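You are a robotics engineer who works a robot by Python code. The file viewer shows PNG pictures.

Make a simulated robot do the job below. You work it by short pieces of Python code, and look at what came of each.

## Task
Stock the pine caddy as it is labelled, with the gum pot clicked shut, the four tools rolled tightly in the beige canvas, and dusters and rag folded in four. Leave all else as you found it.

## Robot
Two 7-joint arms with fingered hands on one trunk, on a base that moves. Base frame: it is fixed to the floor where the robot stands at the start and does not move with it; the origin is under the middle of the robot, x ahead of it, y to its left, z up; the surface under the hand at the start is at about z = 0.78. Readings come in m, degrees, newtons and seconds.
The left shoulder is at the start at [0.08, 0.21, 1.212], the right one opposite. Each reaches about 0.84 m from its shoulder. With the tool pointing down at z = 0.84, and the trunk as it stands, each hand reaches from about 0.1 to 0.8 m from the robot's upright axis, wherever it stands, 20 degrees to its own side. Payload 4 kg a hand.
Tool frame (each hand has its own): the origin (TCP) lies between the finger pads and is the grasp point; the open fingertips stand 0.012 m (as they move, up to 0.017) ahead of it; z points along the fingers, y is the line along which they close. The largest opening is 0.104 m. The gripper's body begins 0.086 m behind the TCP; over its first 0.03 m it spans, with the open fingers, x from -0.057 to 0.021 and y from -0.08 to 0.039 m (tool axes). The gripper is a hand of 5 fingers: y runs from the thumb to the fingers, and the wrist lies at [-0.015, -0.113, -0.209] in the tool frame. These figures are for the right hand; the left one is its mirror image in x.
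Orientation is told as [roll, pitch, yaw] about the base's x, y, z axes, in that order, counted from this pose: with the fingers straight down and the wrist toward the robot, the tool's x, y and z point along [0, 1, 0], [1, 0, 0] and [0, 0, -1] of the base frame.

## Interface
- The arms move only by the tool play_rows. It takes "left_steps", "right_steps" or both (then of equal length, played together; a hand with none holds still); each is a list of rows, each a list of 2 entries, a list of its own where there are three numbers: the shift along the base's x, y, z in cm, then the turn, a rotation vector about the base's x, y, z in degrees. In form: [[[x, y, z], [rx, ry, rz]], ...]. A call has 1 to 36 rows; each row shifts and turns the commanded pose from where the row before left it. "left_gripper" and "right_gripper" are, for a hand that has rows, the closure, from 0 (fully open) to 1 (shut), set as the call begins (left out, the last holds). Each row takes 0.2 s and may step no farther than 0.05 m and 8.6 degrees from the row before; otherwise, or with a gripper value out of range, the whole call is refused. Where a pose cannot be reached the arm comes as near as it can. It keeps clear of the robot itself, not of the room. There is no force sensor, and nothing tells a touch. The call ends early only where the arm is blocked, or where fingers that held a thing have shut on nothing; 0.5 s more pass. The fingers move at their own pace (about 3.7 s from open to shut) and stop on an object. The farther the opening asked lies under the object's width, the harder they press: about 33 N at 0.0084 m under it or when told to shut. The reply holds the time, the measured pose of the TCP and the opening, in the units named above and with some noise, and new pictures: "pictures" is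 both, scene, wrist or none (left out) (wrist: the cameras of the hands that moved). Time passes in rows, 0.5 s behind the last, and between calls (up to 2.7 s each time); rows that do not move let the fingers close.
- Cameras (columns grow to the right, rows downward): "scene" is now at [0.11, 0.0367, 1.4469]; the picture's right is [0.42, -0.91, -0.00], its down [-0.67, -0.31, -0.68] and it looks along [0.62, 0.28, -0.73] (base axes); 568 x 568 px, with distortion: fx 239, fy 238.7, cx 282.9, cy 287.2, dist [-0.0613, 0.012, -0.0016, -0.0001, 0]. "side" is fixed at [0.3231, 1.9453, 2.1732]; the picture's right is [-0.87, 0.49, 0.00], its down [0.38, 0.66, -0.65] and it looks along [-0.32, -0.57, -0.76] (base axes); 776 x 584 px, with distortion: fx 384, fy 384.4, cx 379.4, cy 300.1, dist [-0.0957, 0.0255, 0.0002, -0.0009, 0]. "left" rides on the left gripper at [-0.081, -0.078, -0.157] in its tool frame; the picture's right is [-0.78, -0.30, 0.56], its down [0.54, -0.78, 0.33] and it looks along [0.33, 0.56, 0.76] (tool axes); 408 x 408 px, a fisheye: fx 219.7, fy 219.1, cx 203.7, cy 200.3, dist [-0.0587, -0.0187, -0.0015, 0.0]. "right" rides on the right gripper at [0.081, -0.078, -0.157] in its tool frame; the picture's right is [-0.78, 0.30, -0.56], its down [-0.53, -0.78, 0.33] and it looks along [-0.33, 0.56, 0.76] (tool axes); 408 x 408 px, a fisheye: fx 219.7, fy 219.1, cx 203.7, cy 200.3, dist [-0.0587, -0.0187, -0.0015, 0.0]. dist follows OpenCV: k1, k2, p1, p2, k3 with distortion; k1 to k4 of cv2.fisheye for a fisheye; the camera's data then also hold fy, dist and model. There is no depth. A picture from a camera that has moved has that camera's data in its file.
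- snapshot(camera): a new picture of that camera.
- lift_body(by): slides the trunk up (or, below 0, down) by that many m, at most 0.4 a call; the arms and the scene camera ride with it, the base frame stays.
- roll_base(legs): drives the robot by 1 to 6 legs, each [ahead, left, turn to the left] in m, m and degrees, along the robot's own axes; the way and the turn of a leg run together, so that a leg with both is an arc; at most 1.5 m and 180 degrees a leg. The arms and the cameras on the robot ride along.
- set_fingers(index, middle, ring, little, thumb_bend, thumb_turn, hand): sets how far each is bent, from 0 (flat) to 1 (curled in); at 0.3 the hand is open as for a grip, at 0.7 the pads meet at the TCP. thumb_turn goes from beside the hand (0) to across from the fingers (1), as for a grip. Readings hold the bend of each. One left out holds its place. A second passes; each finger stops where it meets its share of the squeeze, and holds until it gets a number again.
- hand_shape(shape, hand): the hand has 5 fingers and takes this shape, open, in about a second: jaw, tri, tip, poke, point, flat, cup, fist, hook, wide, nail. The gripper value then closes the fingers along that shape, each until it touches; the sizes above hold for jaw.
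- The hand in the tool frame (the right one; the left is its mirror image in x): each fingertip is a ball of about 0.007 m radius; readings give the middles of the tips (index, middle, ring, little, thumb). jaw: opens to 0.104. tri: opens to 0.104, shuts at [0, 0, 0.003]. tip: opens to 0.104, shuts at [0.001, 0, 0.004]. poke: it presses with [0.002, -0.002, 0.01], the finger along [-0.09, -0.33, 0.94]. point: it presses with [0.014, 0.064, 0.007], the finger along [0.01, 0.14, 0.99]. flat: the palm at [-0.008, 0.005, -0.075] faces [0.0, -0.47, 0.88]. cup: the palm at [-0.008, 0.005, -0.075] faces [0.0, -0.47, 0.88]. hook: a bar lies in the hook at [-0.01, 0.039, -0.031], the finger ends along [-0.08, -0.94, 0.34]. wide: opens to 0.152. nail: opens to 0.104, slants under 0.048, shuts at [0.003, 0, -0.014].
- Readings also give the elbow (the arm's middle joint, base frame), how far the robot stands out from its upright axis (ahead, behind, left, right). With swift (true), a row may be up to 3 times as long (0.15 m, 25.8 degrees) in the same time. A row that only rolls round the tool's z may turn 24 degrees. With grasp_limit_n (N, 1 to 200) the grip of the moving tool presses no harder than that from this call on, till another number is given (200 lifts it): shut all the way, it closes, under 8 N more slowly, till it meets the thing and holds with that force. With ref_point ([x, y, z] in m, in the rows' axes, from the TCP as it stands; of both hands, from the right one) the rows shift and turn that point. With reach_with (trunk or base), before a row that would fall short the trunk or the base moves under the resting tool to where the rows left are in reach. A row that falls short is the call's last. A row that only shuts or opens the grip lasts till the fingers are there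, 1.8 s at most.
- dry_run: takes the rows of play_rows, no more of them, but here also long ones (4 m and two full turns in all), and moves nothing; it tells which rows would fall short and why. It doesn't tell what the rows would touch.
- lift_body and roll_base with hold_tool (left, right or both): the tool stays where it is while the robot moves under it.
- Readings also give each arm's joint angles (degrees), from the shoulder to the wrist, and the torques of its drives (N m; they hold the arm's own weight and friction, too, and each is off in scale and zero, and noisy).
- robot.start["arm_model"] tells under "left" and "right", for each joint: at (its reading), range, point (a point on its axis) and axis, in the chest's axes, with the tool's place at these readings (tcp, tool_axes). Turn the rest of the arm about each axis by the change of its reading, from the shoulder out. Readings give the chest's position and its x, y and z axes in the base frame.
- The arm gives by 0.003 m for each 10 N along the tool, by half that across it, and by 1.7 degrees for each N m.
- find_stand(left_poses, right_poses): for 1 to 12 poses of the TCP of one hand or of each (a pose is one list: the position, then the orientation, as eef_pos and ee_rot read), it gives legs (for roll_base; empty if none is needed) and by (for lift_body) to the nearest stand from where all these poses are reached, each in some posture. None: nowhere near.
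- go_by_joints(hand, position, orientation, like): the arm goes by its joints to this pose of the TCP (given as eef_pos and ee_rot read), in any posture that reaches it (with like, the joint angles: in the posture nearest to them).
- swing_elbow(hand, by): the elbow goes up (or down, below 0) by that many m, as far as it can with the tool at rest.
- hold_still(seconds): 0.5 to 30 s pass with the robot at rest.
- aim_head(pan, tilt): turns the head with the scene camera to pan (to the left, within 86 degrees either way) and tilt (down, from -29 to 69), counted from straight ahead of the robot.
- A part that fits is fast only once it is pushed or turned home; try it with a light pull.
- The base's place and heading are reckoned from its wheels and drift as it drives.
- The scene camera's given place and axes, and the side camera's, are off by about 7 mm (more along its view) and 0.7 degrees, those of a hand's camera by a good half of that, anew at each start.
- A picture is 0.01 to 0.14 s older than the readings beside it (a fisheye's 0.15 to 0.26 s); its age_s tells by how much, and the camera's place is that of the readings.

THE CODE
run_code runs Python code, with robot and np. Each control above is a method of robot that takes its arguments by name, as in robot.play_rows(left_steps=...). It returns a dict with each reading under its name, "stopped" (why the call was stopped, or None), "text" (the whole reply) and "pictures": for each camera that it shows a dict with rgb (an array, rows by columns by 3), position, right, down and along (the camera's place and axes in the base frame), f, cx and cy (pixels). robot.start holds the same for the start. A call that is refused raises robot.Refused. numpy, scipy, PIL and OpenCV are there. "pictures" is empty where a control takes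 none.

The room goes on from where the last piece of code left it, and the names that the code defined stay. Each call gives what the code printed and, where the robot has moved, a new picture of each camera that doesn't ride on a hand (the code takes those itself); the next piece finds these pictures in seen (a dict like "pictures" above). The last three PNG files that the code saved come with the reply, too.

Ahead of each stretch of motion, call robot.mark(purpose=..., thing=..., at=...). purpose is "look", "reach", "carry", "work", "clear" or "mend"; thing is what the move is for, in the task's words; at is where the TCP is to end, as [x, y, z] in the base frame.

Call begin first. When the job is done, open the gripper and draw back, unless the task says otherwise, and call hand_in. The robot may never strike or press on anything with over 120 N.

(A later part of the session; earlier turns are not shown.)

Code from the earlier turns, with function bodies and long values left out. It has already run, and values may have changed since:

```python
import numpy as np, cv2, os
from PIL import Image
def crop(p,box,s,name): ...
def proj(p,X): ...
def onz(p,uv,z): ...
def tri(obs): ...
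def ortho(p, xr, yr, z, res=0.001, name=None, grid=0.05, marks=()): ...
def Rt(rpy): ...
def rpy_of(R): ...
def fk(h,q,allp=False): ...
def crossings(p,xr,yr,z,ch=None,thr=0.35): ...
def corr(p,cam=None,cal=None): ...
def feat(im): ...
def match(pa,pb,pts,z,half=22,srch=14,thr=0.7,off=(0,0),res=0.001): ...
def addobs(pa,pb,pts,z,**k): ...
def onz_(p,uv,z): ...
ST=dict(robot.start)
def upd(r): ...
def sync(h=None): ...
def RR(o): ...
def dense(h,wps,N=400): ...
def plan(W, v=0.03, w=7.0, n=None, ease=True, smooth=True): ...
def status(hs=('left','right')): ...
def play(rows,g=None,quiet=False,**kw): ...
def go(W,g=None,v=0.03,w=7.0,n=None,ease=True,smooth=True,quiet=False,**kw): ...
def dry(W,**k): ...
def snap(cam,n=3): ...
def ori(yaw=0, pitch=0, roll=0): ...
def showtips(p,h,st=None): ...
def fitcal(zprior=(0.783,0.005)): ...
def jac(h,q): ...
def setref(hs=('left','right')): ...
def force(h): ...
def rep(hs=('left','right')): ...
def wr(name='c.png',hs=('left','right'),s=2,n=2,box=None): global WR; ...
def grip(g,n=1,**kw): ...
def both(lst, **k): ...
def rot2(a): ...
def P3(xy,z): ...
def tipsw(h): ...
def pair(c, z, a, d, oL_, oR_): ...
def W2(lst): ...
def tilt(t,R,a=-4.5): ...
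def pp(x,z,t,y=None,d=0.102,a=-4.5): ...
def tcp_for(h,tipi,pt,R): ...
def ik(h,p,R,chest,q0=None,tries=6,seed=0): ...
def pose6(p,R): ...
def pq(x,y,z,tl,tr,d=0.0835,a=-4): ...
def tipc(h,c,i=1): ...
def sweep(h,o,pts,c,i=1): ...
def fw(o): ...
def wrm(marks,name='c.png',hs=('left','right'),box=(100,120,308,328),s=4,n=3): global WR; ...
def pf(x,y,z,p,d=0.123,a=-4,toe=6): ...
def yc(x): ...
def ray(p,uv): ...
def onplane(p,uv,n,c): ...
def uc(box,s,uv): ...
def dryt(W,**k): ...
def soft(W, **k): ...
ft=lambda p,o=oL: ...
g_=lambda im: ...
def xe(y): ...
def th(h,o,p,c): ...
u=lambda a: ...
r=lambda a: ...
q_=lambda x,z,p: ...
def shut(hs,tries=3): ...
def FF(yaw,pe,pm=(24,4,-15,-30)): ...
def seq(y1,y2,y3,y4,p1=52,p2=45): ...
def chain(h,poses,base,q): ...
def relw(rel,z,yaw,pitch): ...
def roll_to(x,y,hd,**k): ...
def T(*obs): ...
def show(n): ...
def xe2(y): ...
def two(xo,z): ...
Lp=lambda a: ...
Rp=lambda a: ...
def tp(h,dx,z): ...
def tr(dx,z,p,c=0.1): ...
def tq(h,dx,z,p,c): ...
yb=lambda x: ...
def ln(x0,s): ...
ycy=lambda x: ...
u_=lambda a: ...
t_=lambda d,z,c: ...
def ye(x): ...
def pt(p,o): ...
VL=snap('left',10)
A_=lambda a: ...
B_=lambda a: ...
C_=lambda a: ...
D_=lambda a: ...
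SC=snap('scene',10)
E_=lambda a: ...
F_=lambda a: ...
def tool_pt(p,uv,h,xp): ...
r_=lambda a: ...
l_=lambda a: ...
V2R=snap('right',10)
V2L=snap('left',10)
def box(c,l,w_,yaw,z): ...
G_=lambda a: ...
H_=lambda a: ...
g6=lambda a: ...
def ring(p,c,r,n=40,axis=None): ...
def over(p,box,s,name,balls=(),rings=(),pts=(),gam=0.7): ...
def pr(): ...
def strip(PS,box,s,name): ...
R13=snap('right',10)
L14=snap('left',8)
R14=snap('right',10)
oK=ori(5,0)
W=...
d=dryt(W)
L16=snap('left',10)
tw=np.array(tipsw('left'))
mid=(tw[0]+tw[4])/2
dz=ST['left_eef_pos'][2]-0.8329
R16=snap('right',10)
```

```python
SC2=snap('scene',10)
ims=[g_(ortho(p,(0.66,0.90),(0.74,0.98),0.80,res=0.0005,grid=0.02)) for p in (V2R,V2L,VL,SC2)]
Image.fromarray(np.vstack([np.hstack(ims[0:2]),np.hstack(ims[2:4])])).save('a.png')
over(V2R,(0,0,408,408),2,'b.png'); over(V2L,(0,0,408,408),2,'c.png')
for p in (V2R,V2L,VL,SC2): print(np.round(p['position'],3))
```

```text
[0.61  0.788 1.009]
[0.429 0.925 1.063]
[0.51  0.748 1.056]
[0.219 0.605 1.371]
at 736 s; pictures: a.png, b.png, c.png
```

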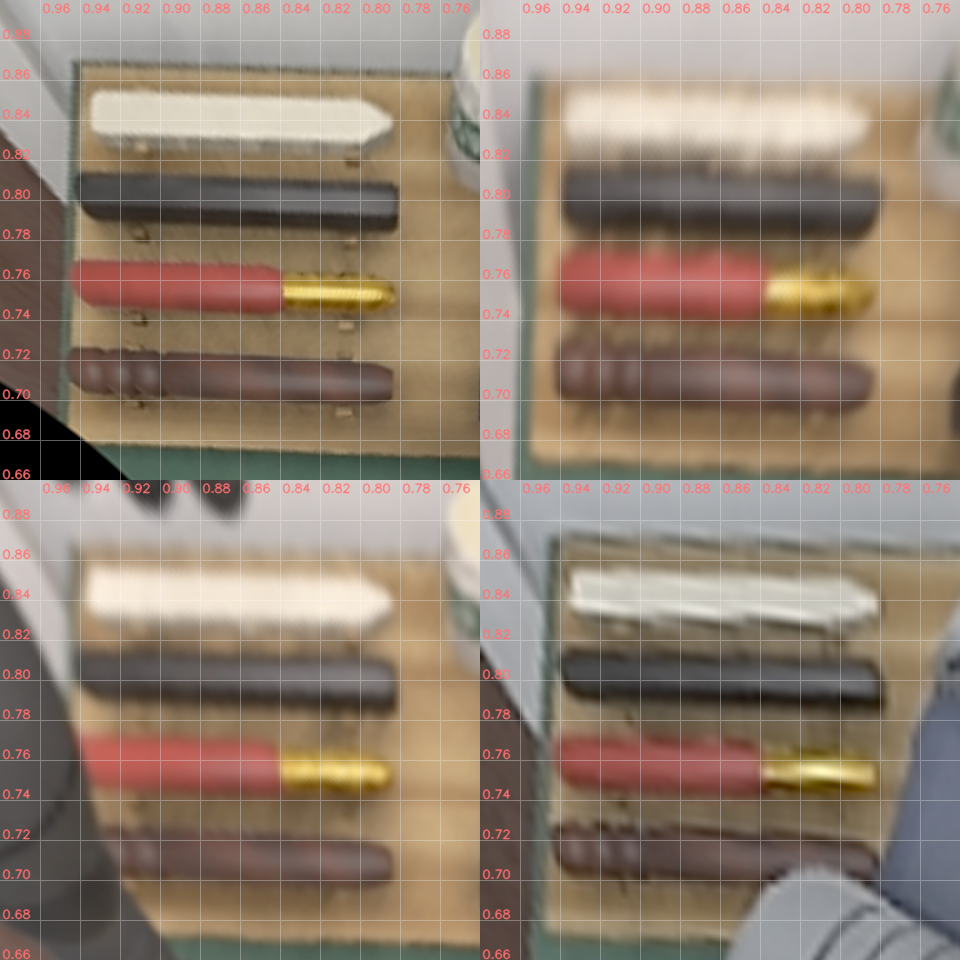

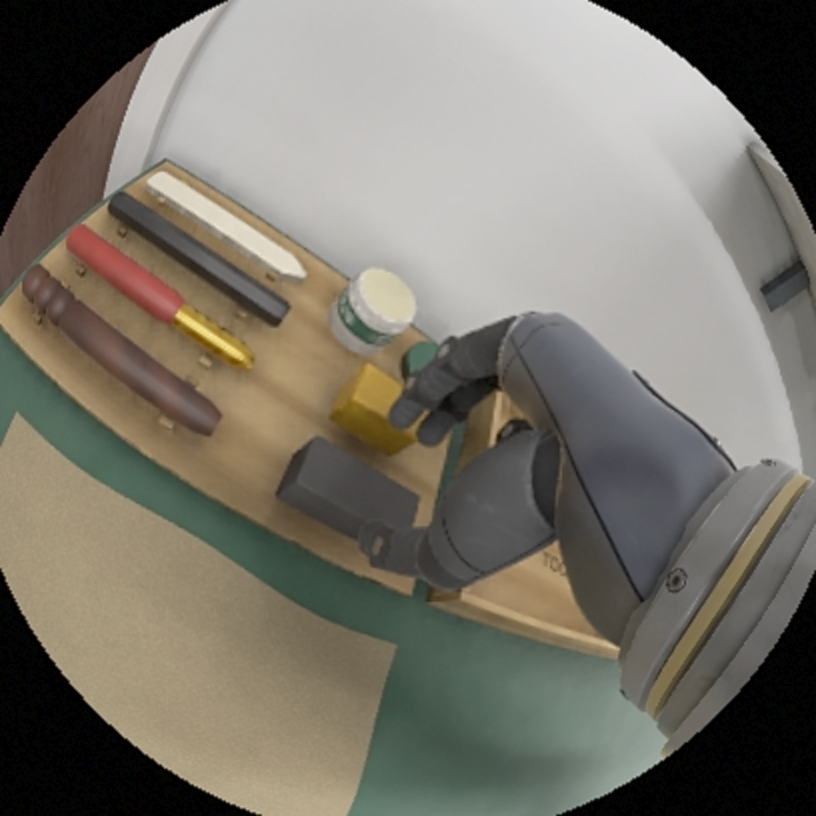

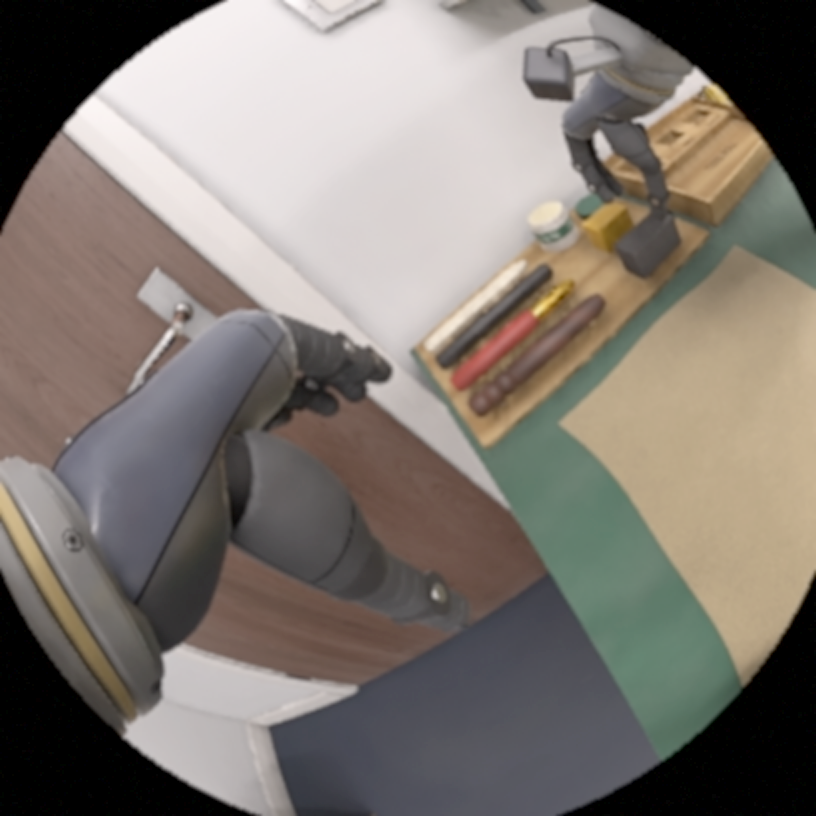

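```python
print(np.round(SC['position'],3))
ortho(SC,(0.30,0.70),(0.58,1.0),0.7815,res=0.0005,name='a.png',grid=0.02)
over(V2R,(0,70,170,230),6,'b.png')
Image.fromarray(g_(ortho(V2R,(0.68,0.88),(0.76,0.96),0.789,res=0.0002,grid=0.01))).save('c.png')
```

```text
[0.219 0.607 1.371]
at 736 s; pictures: a.png, b.png, c.png
```

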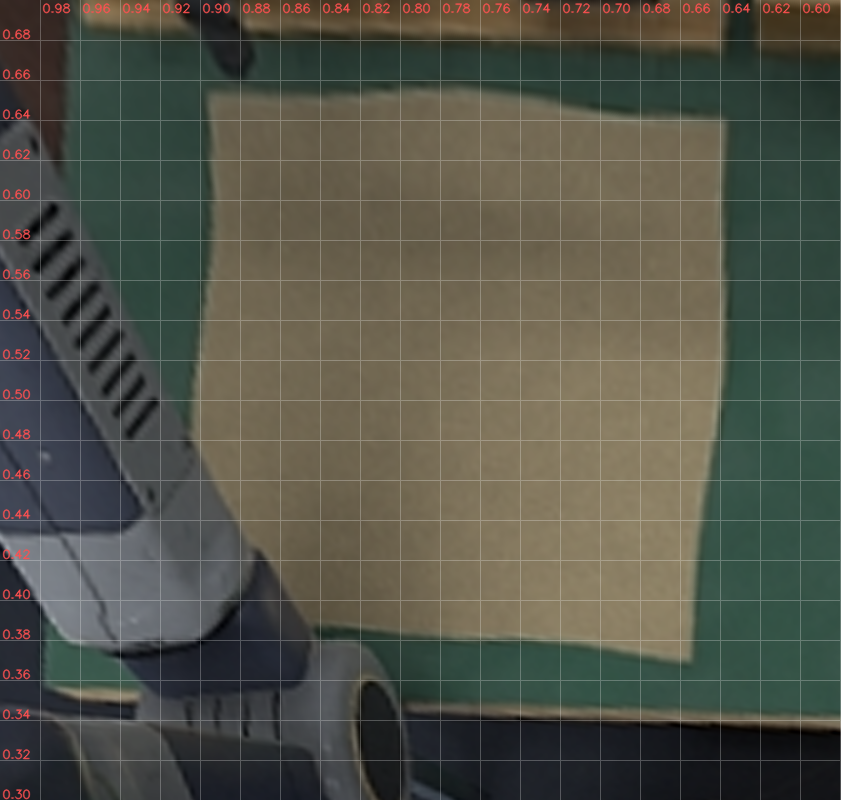

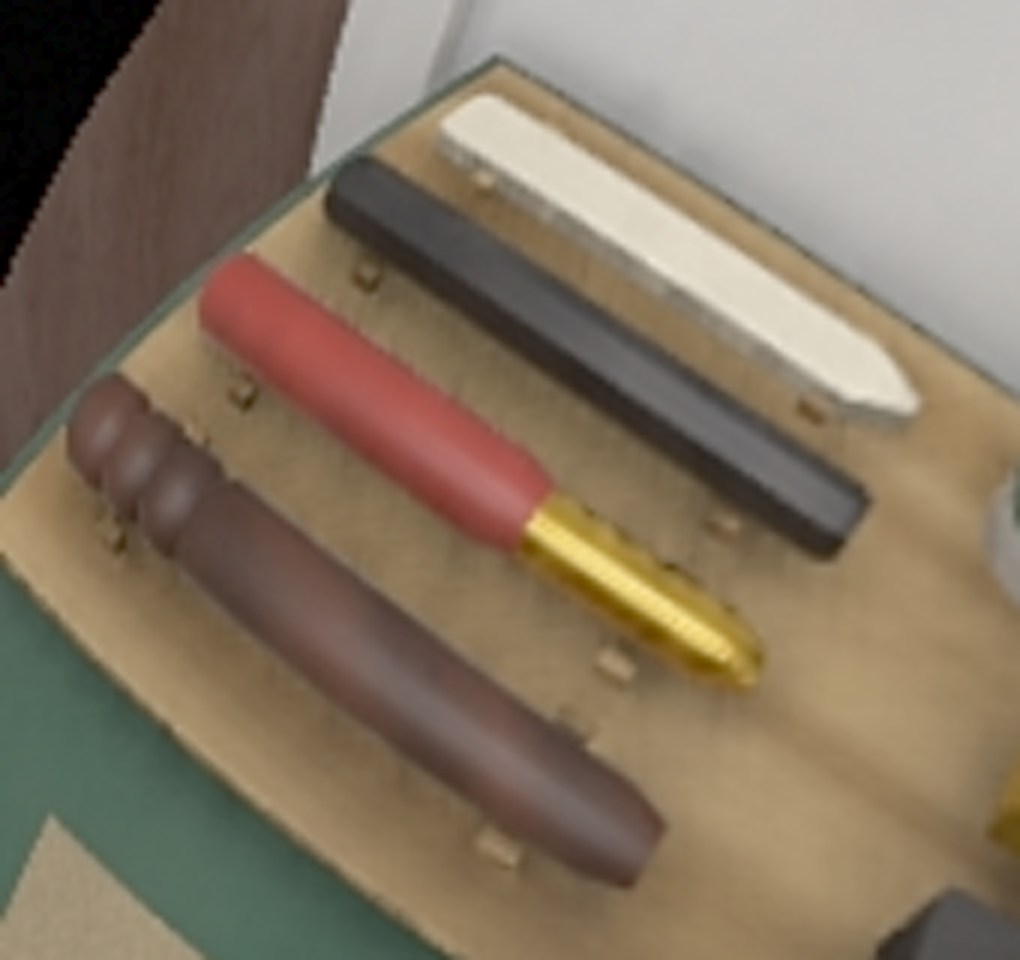

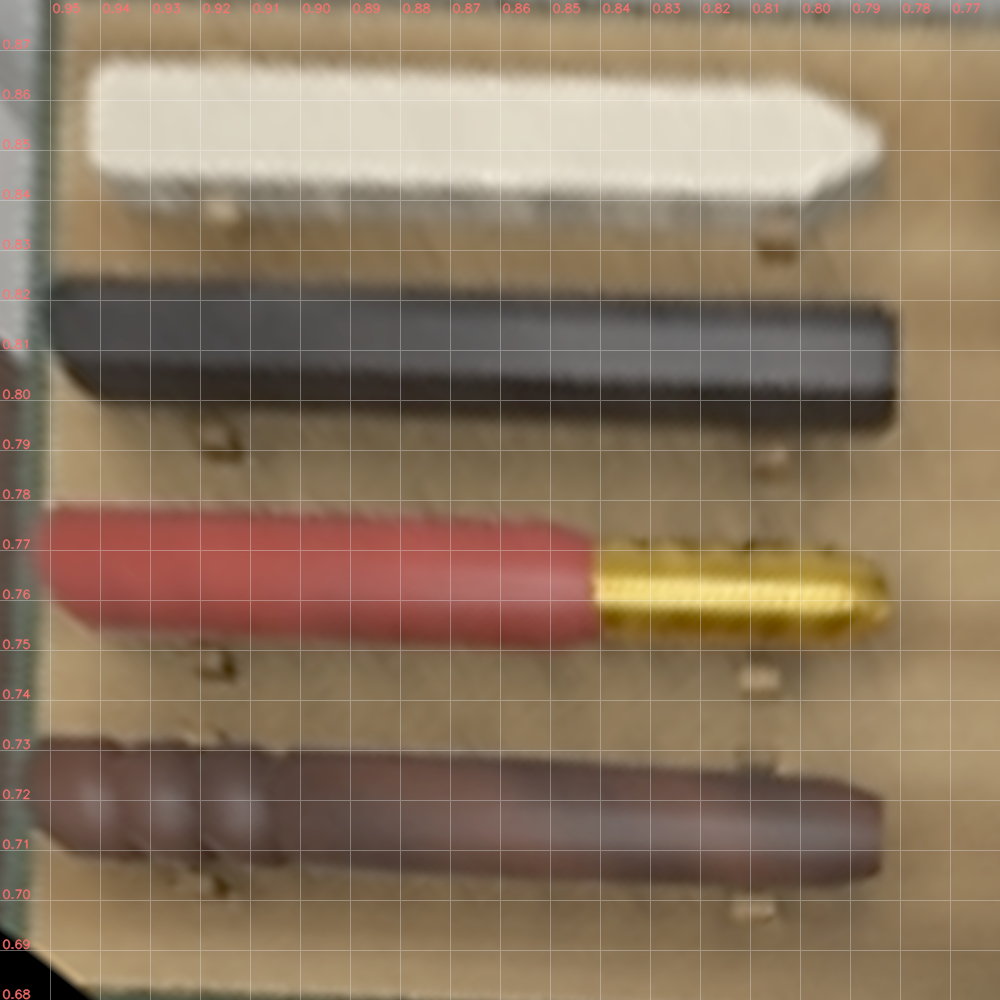

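```python
oD=ori(-3,0.3)
Wa={'left':[(np.array([0.8325,0.5636,0.858]),None),(np.array([0.79,0.585,0.875]),ori(3,2)),(np.array([0.74,0.62,0.878]),ori(1,2))]}
Wb={'left':[(np.array([0.56,0.76,0.84]),oD),(np.array([0.505,0.776,0.80]),oD),(np.array([0.505,0.776,0.7885]),oD),(np.array([0.437,0.7795,0.7885]),oD),(np.array([0.44,0.78,0.82]),oD),(np.array([0.70,0.85,0.86]),ori(-2,4)),(np.array([0.846,0.862,0.80]),ori(-2,5))]}
W={'left':Wa['left']+Wb['left']}
print(dryt(W))
e,qs=chain('left',[(p,R if R is not None else oK) for p,R in W['left']],(0.1204,0.6202,1.1367,-3.3),ST['left_joint angles']); print(e); print(np.array(qs))
for pt_ in (0,15,28):
    print(pt_,dryt({'left':Wa['left']+[(np.array([0.55,0.76,0.86]),ori(-3,pt_)),(np.array([0.43,0.776,0.795]),ori(-3,pt_))]}))
```

```text
every row is in reach
[0.0, 0.0, 0.0, 0.0, 0.0, 0.0, 0.0, 0.0, 0.0, 0.0]
[[-22.  69.  -6.  28. -16. -66.  36.]
 [-21.  57.  -6.  54. -15. -77.  31.]
 [-18.  46.  -6.  74. -13. -85.  25.]
 [ -8.   9.   1. 122.  -5. -94.   6.]
 [ -7.  -9.   2. 129.  -3. -82.   5.]
 [ -7. -11.   2. 127.  -3. -79.   6.]
 [ -8. -29.  -1. 137.  -6. -71.   9.]
 [ -8. -23.  -0. 141.  -5. -81.   7.]
 [  6.  30.   5.  96.   4. -86.  -9.]
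 [  8.  50.   5.  50.   4. -58. -12.]]
0 every row is in reach
15 every row is in reach
28 every row is in reach
at 736 s; pictures: scene, side
```

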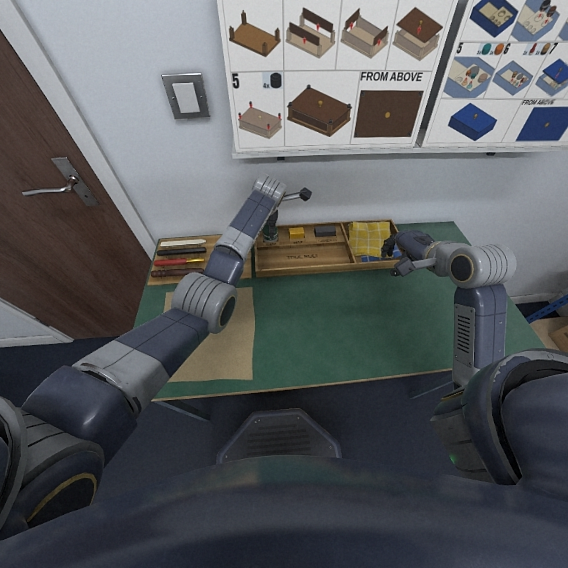

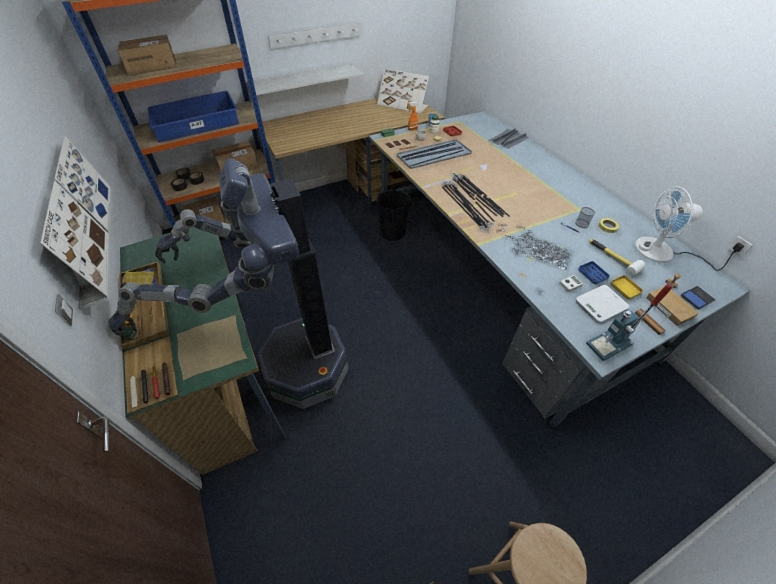

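```python
go({'left':[(np.array([0.8336,0.5636,0.8322]),None)]},v=0.004,quiet=True)
robot.mark(purpose="clear",thing="gum pot",at=[0.74,0.62,0.878])
try: go({'left':[(np.array([0.8325,0.5636,0.8322]),None)]},g={'left':0.46},n=2,quiet=True)
except RuntimeError: pass
print(ST['left_finger_gap'])
if ST['left_finger_gap']>0.052:
    go(Wa,v=0.025)
    L17=snap('left',6)
    robot.mark(purpose="reach",thing="beige canvas",at=[0.505,0.776,0.789])
    upd(robot.hand_shape(shape='tri',hand='left'))
    go({'left':[(np.array([0.57,0.75,0.85]),oD),(np.array([0.505,0.776,0.803]),oD)]},g={'left':0.0},v=0.035)
    print(np.round(tipsw('left'),4))
    over(L17,(150,100,408,330),4,'a.png'); wr('c.png',hs=('left',),s=2)
```

```text
0.0576
left pos [0.7392, 0.6188, 0.879] rot [0.2, -2.4, 1.0] gap 0.0576 err mm [-0.8 -1.2  1. ] q [-18.8, 46.0, -5.5, 74.9, -13.7, -85.3, 25.0] tq [-0.14, 14.29, 0.39, 5.28, -0.26, 0.73, -0.05]
left pos [0.5042, 0.7743, 0.803] rot [0.1, -0.3, -2.8] gap 0.0976 err mm [-0.8 -1.7 -0. ] q [-6.4, -9.1, 0.2, 129.3, -4.1, -83.0, 5.8] tq [-0.35, 2.13, 0.13, 5.44, -0.09, 0.97, 0.01]
[[0.561  0.7624 0.8004]
 [0.5639 0.7797 0.7991]
 [0.4975 0.8006 0.8578]
 [0.4967 0.8105 0.8648]
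 [0.445  0.7773 0.8017]]
at 747 s; pictures: scene, side, a.png, c.png
```

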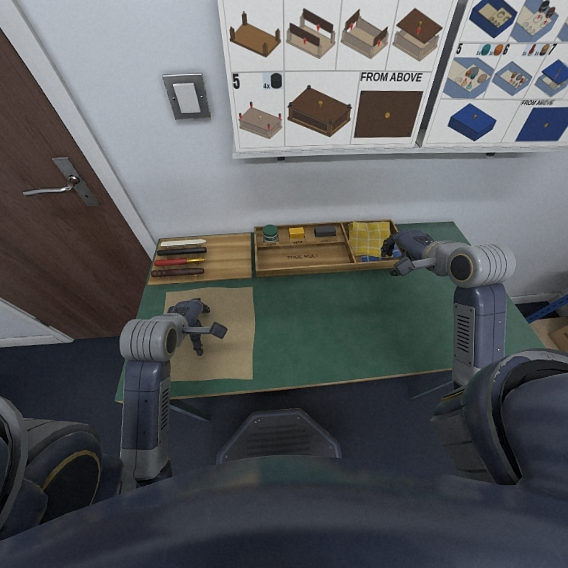

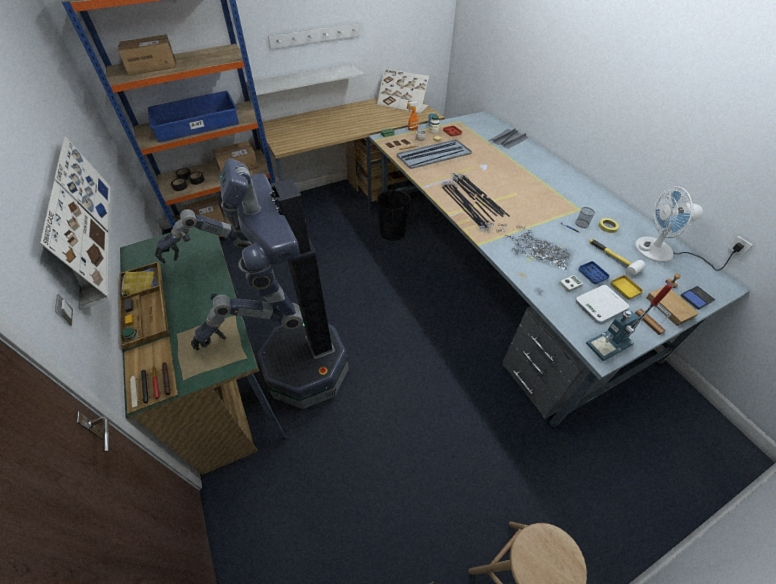

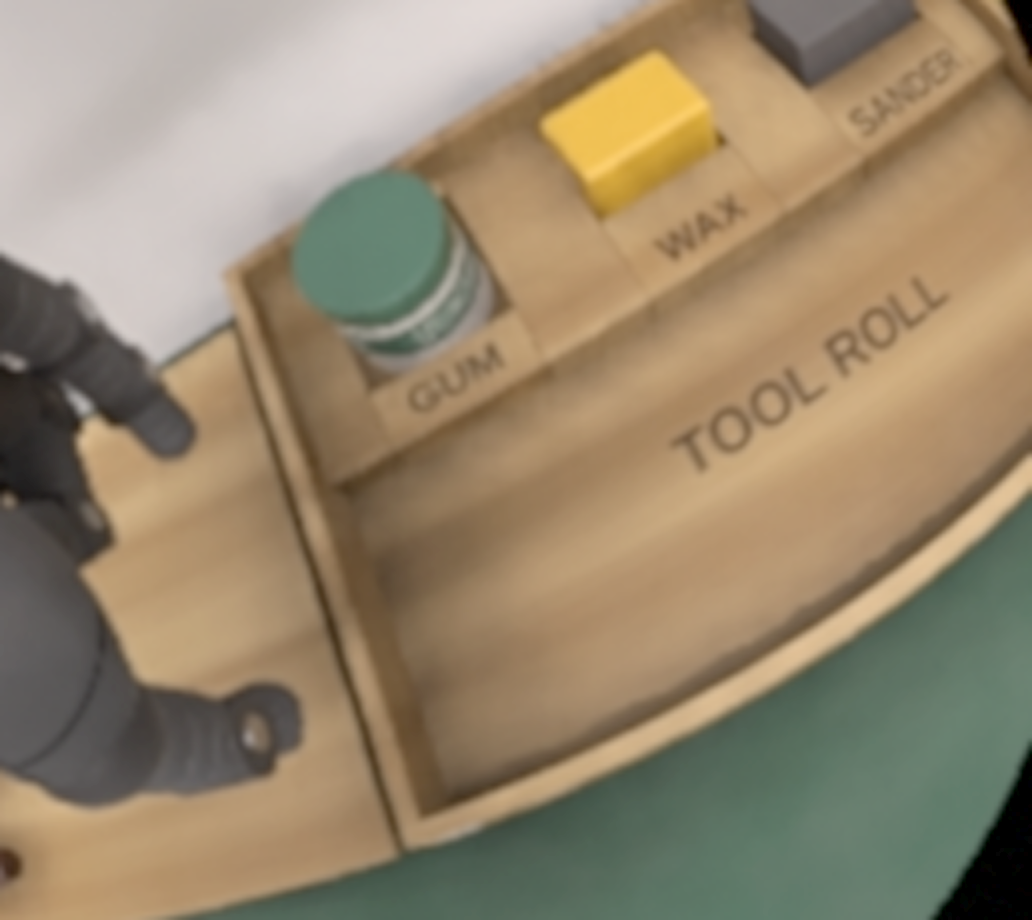

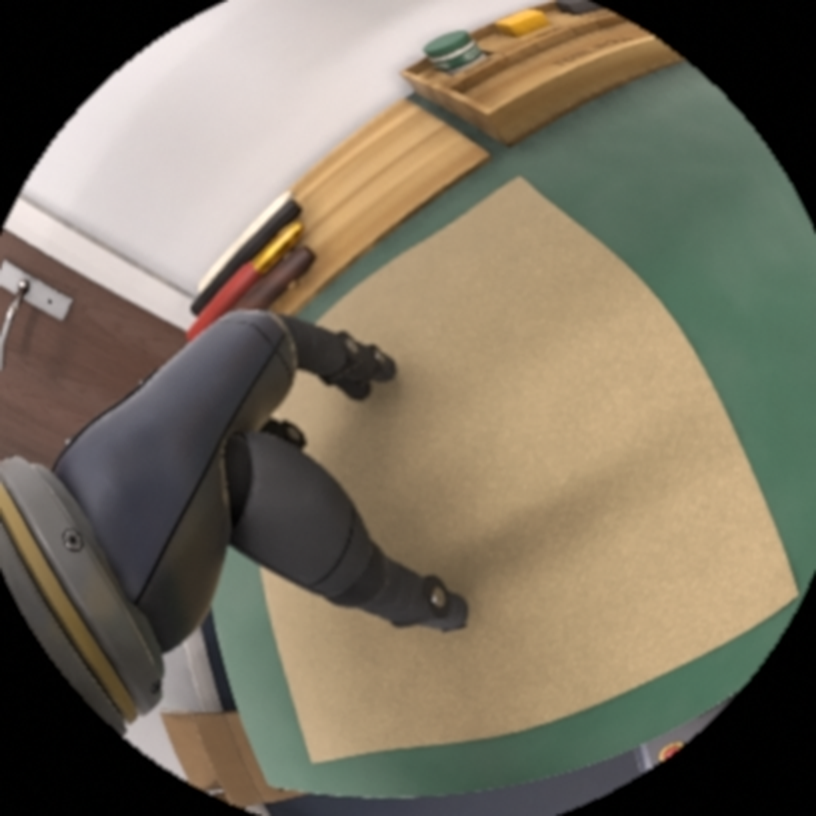

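```python
L18=snap('left',8)
ortho(L18,(0.30,0.70),(0.58,1.0),0.7815,res=0.0005,name='a.png',grid=0.02)
oD=ori(-3,1.2)
setref()
go({'left':[(np.array([0.505,0.776,0.7895]),oD)]},v=0.005,quiet=True)
rep(('left',)); print(np.round(tipsw('left'),4))
```

```text
l cmd z 0.7895 err [-0.8 -2.   1.1] F [ 1.7 -0.7  0.1] gap 0.0976 tipz [  2.9   4.2 -54.8 -61.8   1.7] tipy [ 57.3  59.3  -7.7  -8.9 -60. ]
[[0.561  0.762  0.7888]
 [0.5639 0.7793 0.7876]
 [0.4968 0.8003 0.8453]
 [0.4959 0.8103 0.8523]
 [0.4443 0.7769 0.7877]]
at 757 s; pictures: scene, side, a.png
```

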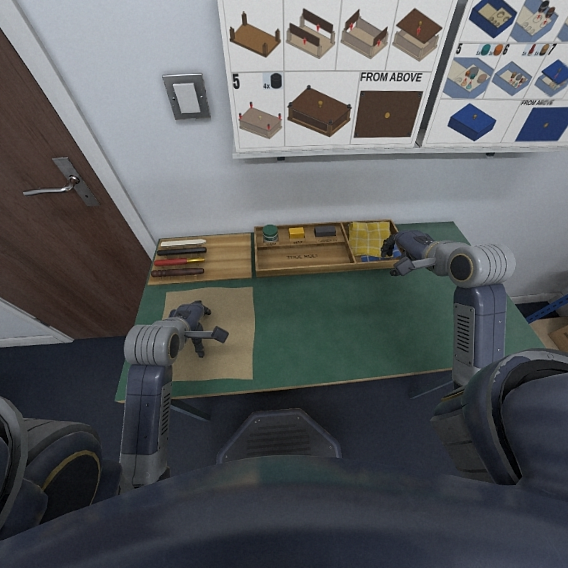

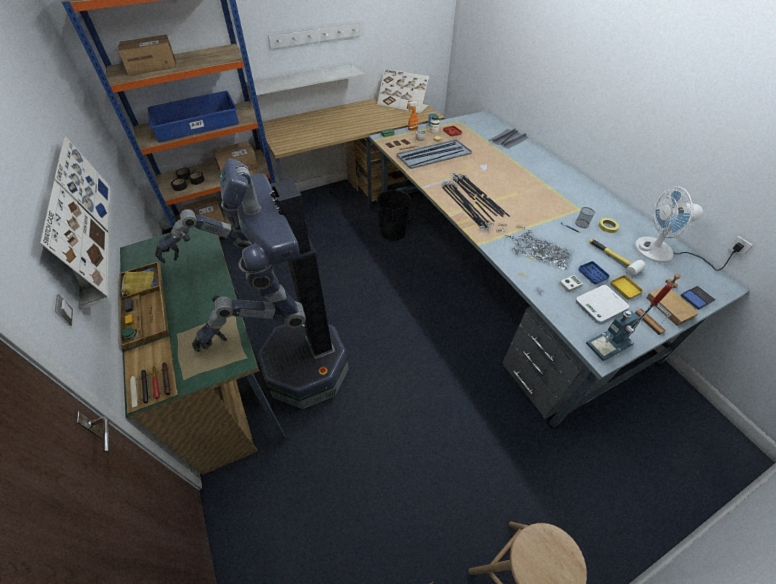

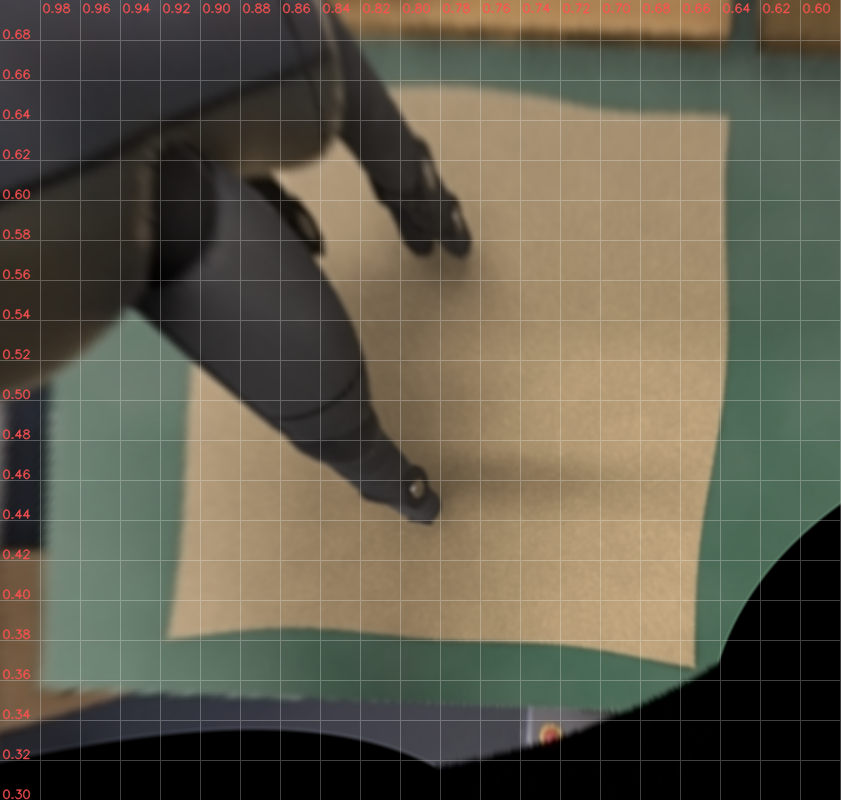

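```python
robot.mark(purpose="work",thing="beige canvas",at=[0.437,0.7796,0.789])
go({'left':[(np.array([0.504,0.776,0.787]),oD),(np.array([0.437,0.7796,0.787]),oD)]},v=0.010,smooth=False,quiet=True)
rep(('left',)); print(np.round(tipsw('left'),4))
L19=snap('left',8); S19=snap('scene',8)
ortho(L19,(0.28,0.68),(0.58,1.0),0.7815,res=0.0005,name='a.png',grid=0.02)
over(L19,(0,0,408,408),2,'b.png')
ortho(S19,(0.28,0.68),(0.58,1.0),0.7815,res=0.0005,name='c.png',grid=0.02)
```

```text
l cmd z 0.7870 err [ 1.  -1.4  2.9] F [ 6.7 -0.6  1.6] gap 0.1001 tipz [  2.9   3.6 -54.8 -61.8  -0.2] tipy [ 57.3  59.7  -7.7  -8.9 -61.2]
[[0.4948 0.7662 0.7886]
 [0.4982 0.7842 0.788 ]
 [0.4301 0.8044 0.8446]
 [0.4292 0.8144 0.8516]
 [0.3769 0.7821 0.7884]]
at 773 s; pictures: scene, side, a.png, b.png, c.png
```

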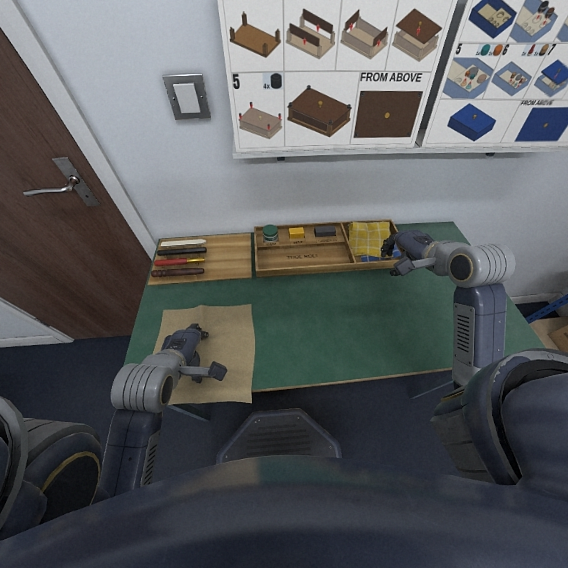

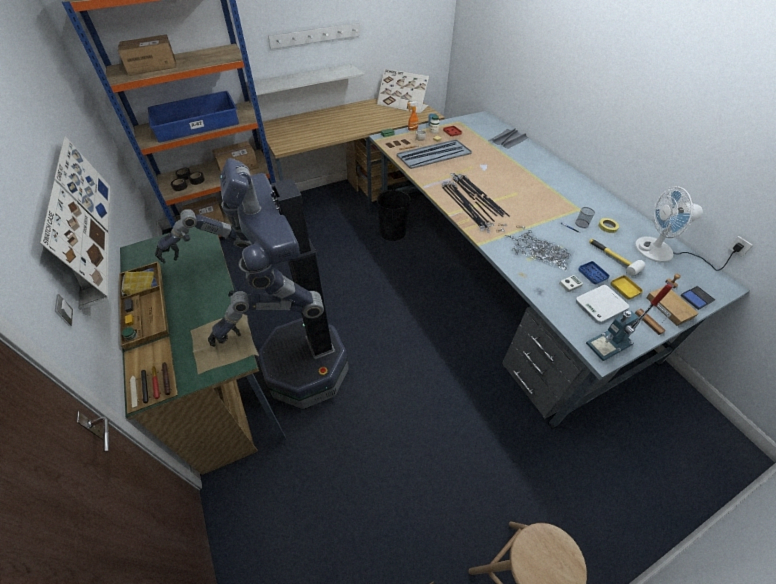

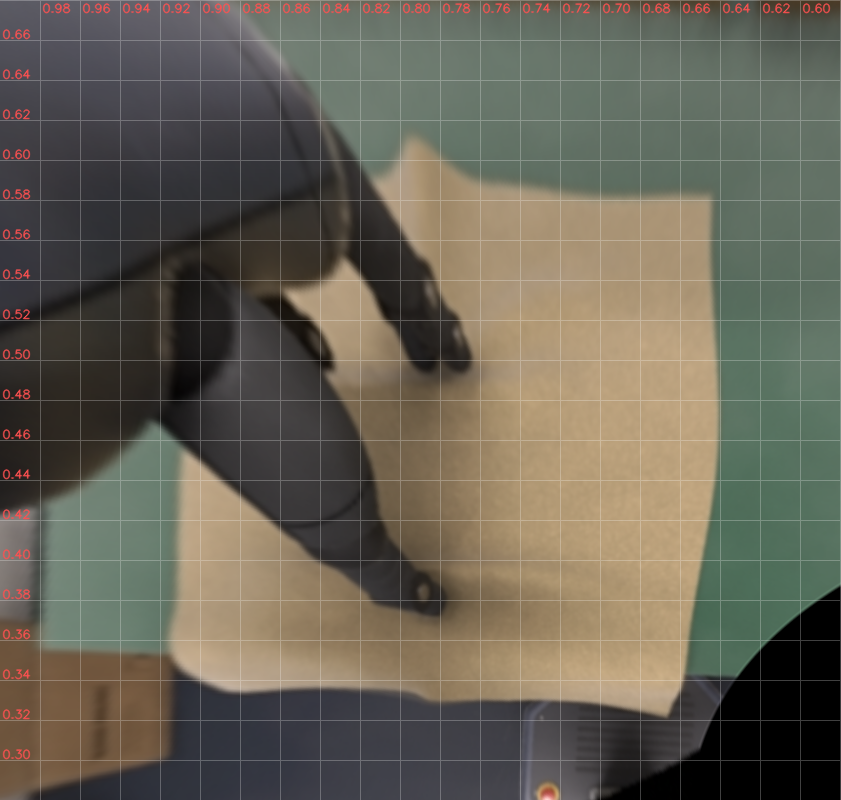

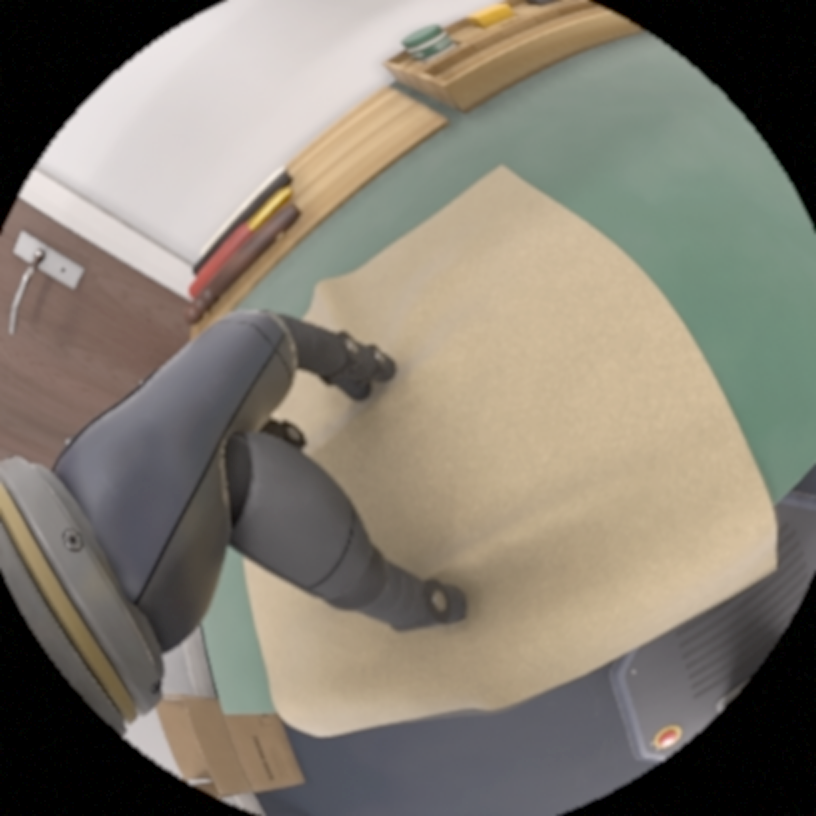

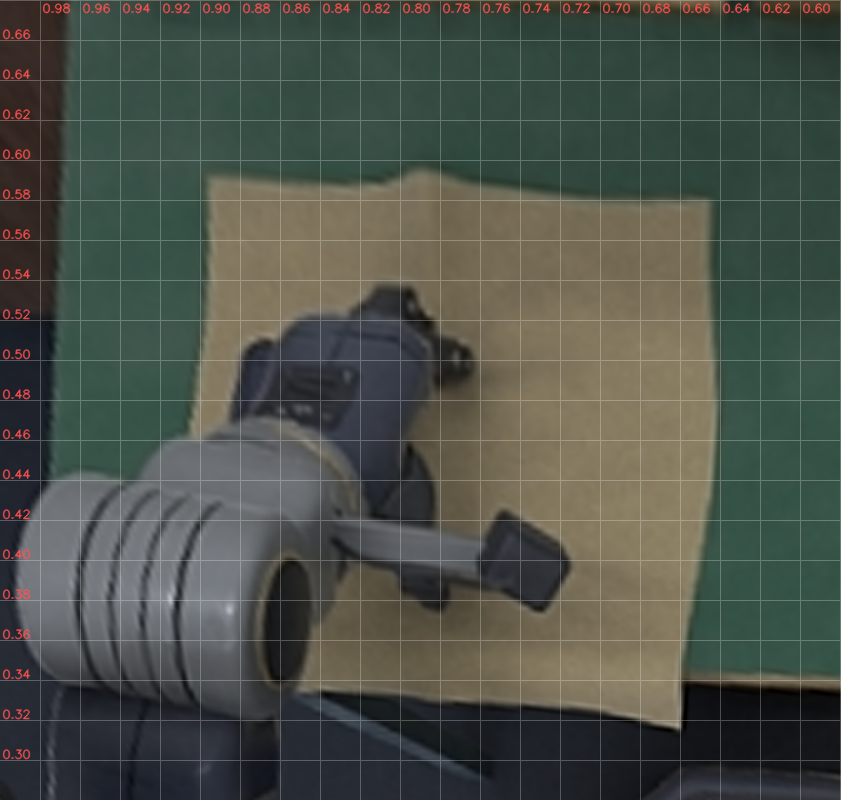

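```python
oF=ori(-2.5,3)
robot.mark(purpose="reach",thing="four tools",at=[0.848,0.864,0.80])
go({'left':[(np.array([0.440,0.7796,0.815]),oD),(np.array([0.50,0.795,0.85]),oD)]},v=0.03,quiet=True)
upd(robot.hand_shape(shape='tip',hand='left'))
W={'left':[(np.array([0.72,0.845,0.86]),oF),(np.array([0.835,0.864,0.832]),oF)]}
d=dryt(W); print(d)
go(W,g={'left':0.68},v=0.035,grasp_limit_n=8)
L20=snap('left',6); S20=snap('scene',4); tw=np.array(tipsw('left')); print(np.array(ST['left_fingertips'])[[0,4]])
over(L20,(100,130,300,330),5,'a.png',balls=[(tw[0],0.007),(tw[4],0.007)])
Image.fromarray(g_(ortho(L20,(0.76,0.91),(0.76,0.96),0.7955,res=0.0002,grid=0.01))).save('b.png')
ortho(S20,(0.28,0.68),(0.58,1.0),0.7815,res=0.0005,name='c.png',grid=0.02)
```

```text
every row is in reach
left pos [0.8344, 0.8621, 0.832] rot [0.1, -3.0, -2.5] gap 0.0338 err mm [-0.6 -1.9  0. ] q [6.6, 50.9, 6.8, 55.8, 2.5, -67.1, -12.2] tq [-0.3, 15.07, -0.16, 6.63, 0.17, 1.02, 0.01]
[[ 0.0003  0.0226  0.0043]
 [-0.0004 -0.0252  0.003 ]]
at 779 s; pictures: scene, side, a.png, b.png, c.png
```

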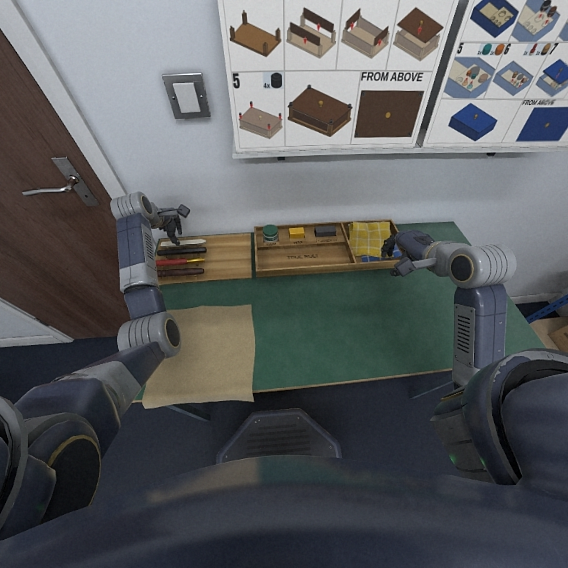

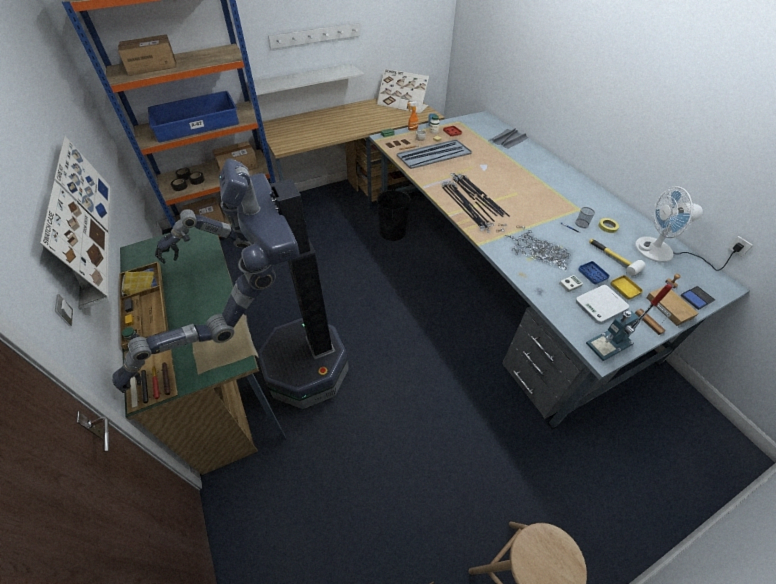

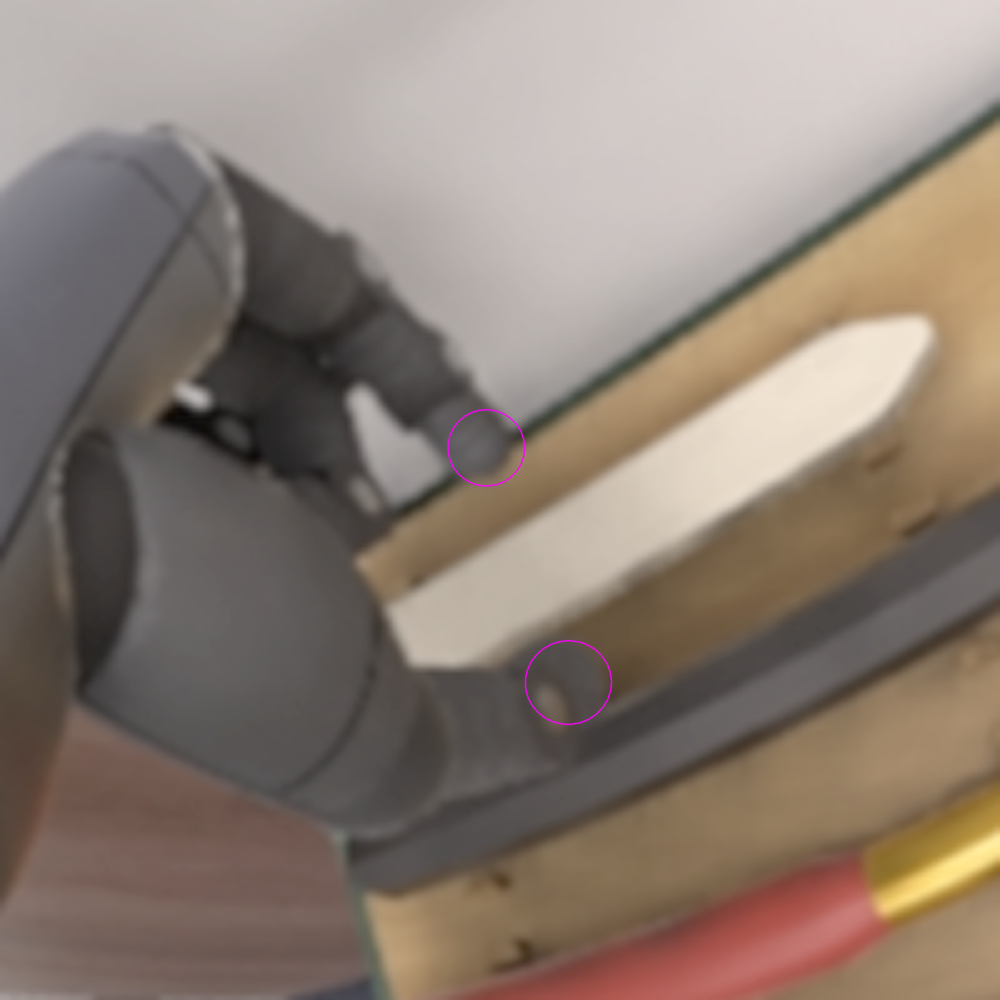

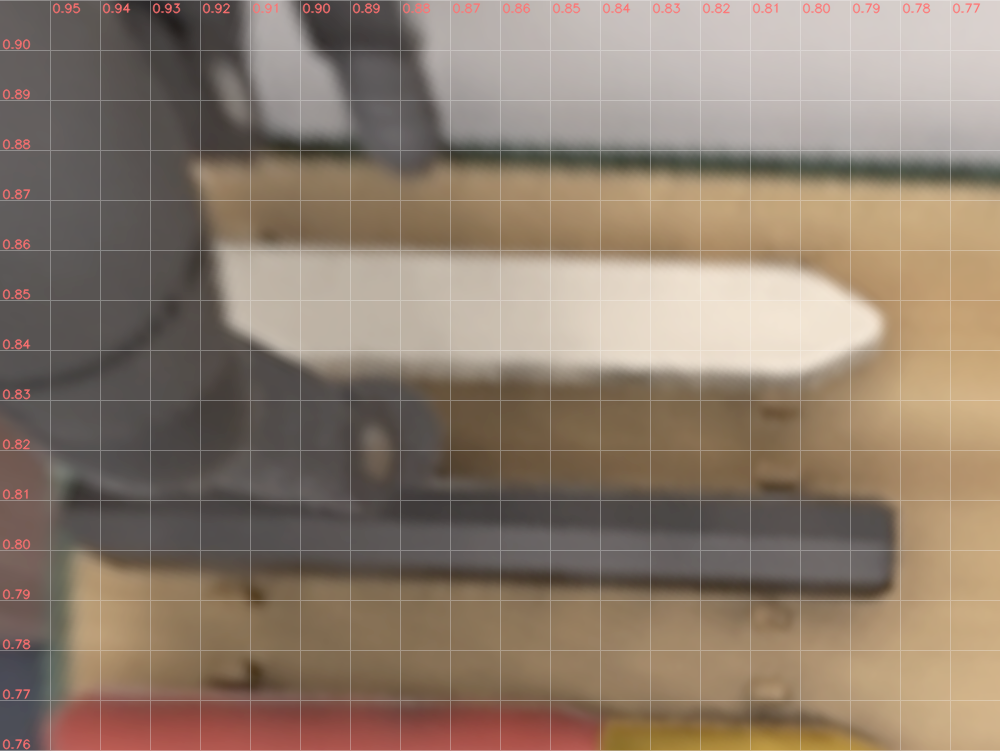

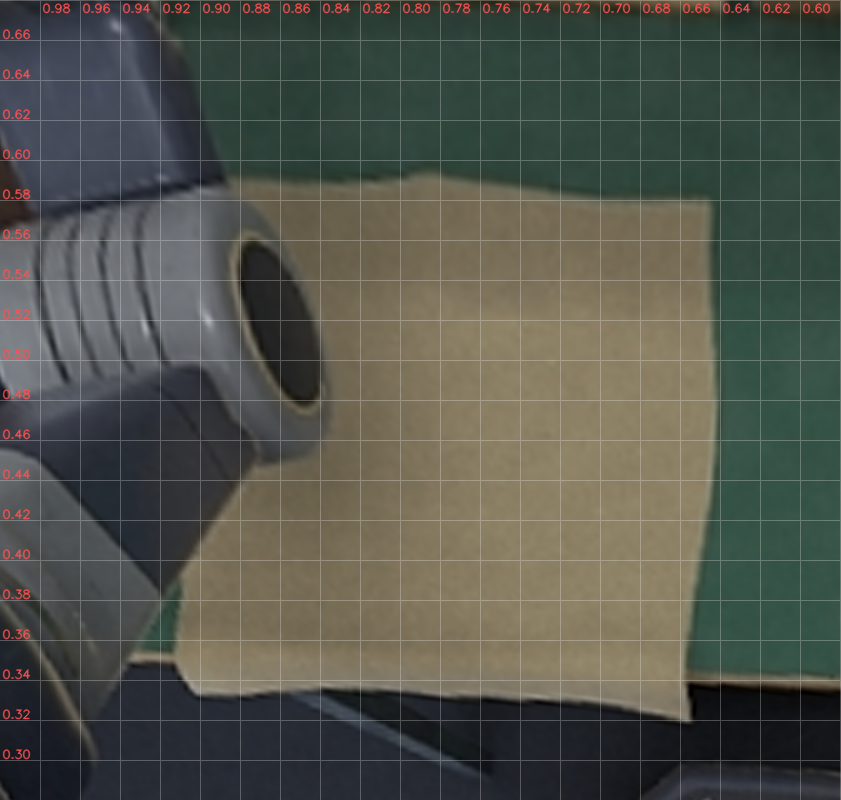

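```python
oF=ori(-2.3,2)
setref()
go({'left':[(np.array([0.8490,0.8645,0.816]),oF),(np.array([0.8500,0.8645,0.7992]),oF)]},v=0.008,quiet=True)
rep(('left',)); tw=np.array(tipsw('left')); print(np.round(tw[[0,4]],4))
L21=snap('left',3)
over(L21,(100,130,300,330),5,'a.png',balls=[(tw[0],0.007),(tw[4],0.007)])
```

```text
l cmd z 0.7992 err [-1.1 -1.7  1. ] F [ 1.4  0.2 -1.1] gap 0.0338 tipz [  4.3 -47.1 -54.8 -62.7   3. ] tipy [ 22.6  -4.1  -7.7  -8.7 -25.2]
[[0.8716 0.8621 0.7968]
 [0.8238 0.8635 0.7962]]
at 781 s; pictures: scene, side, a.png
```

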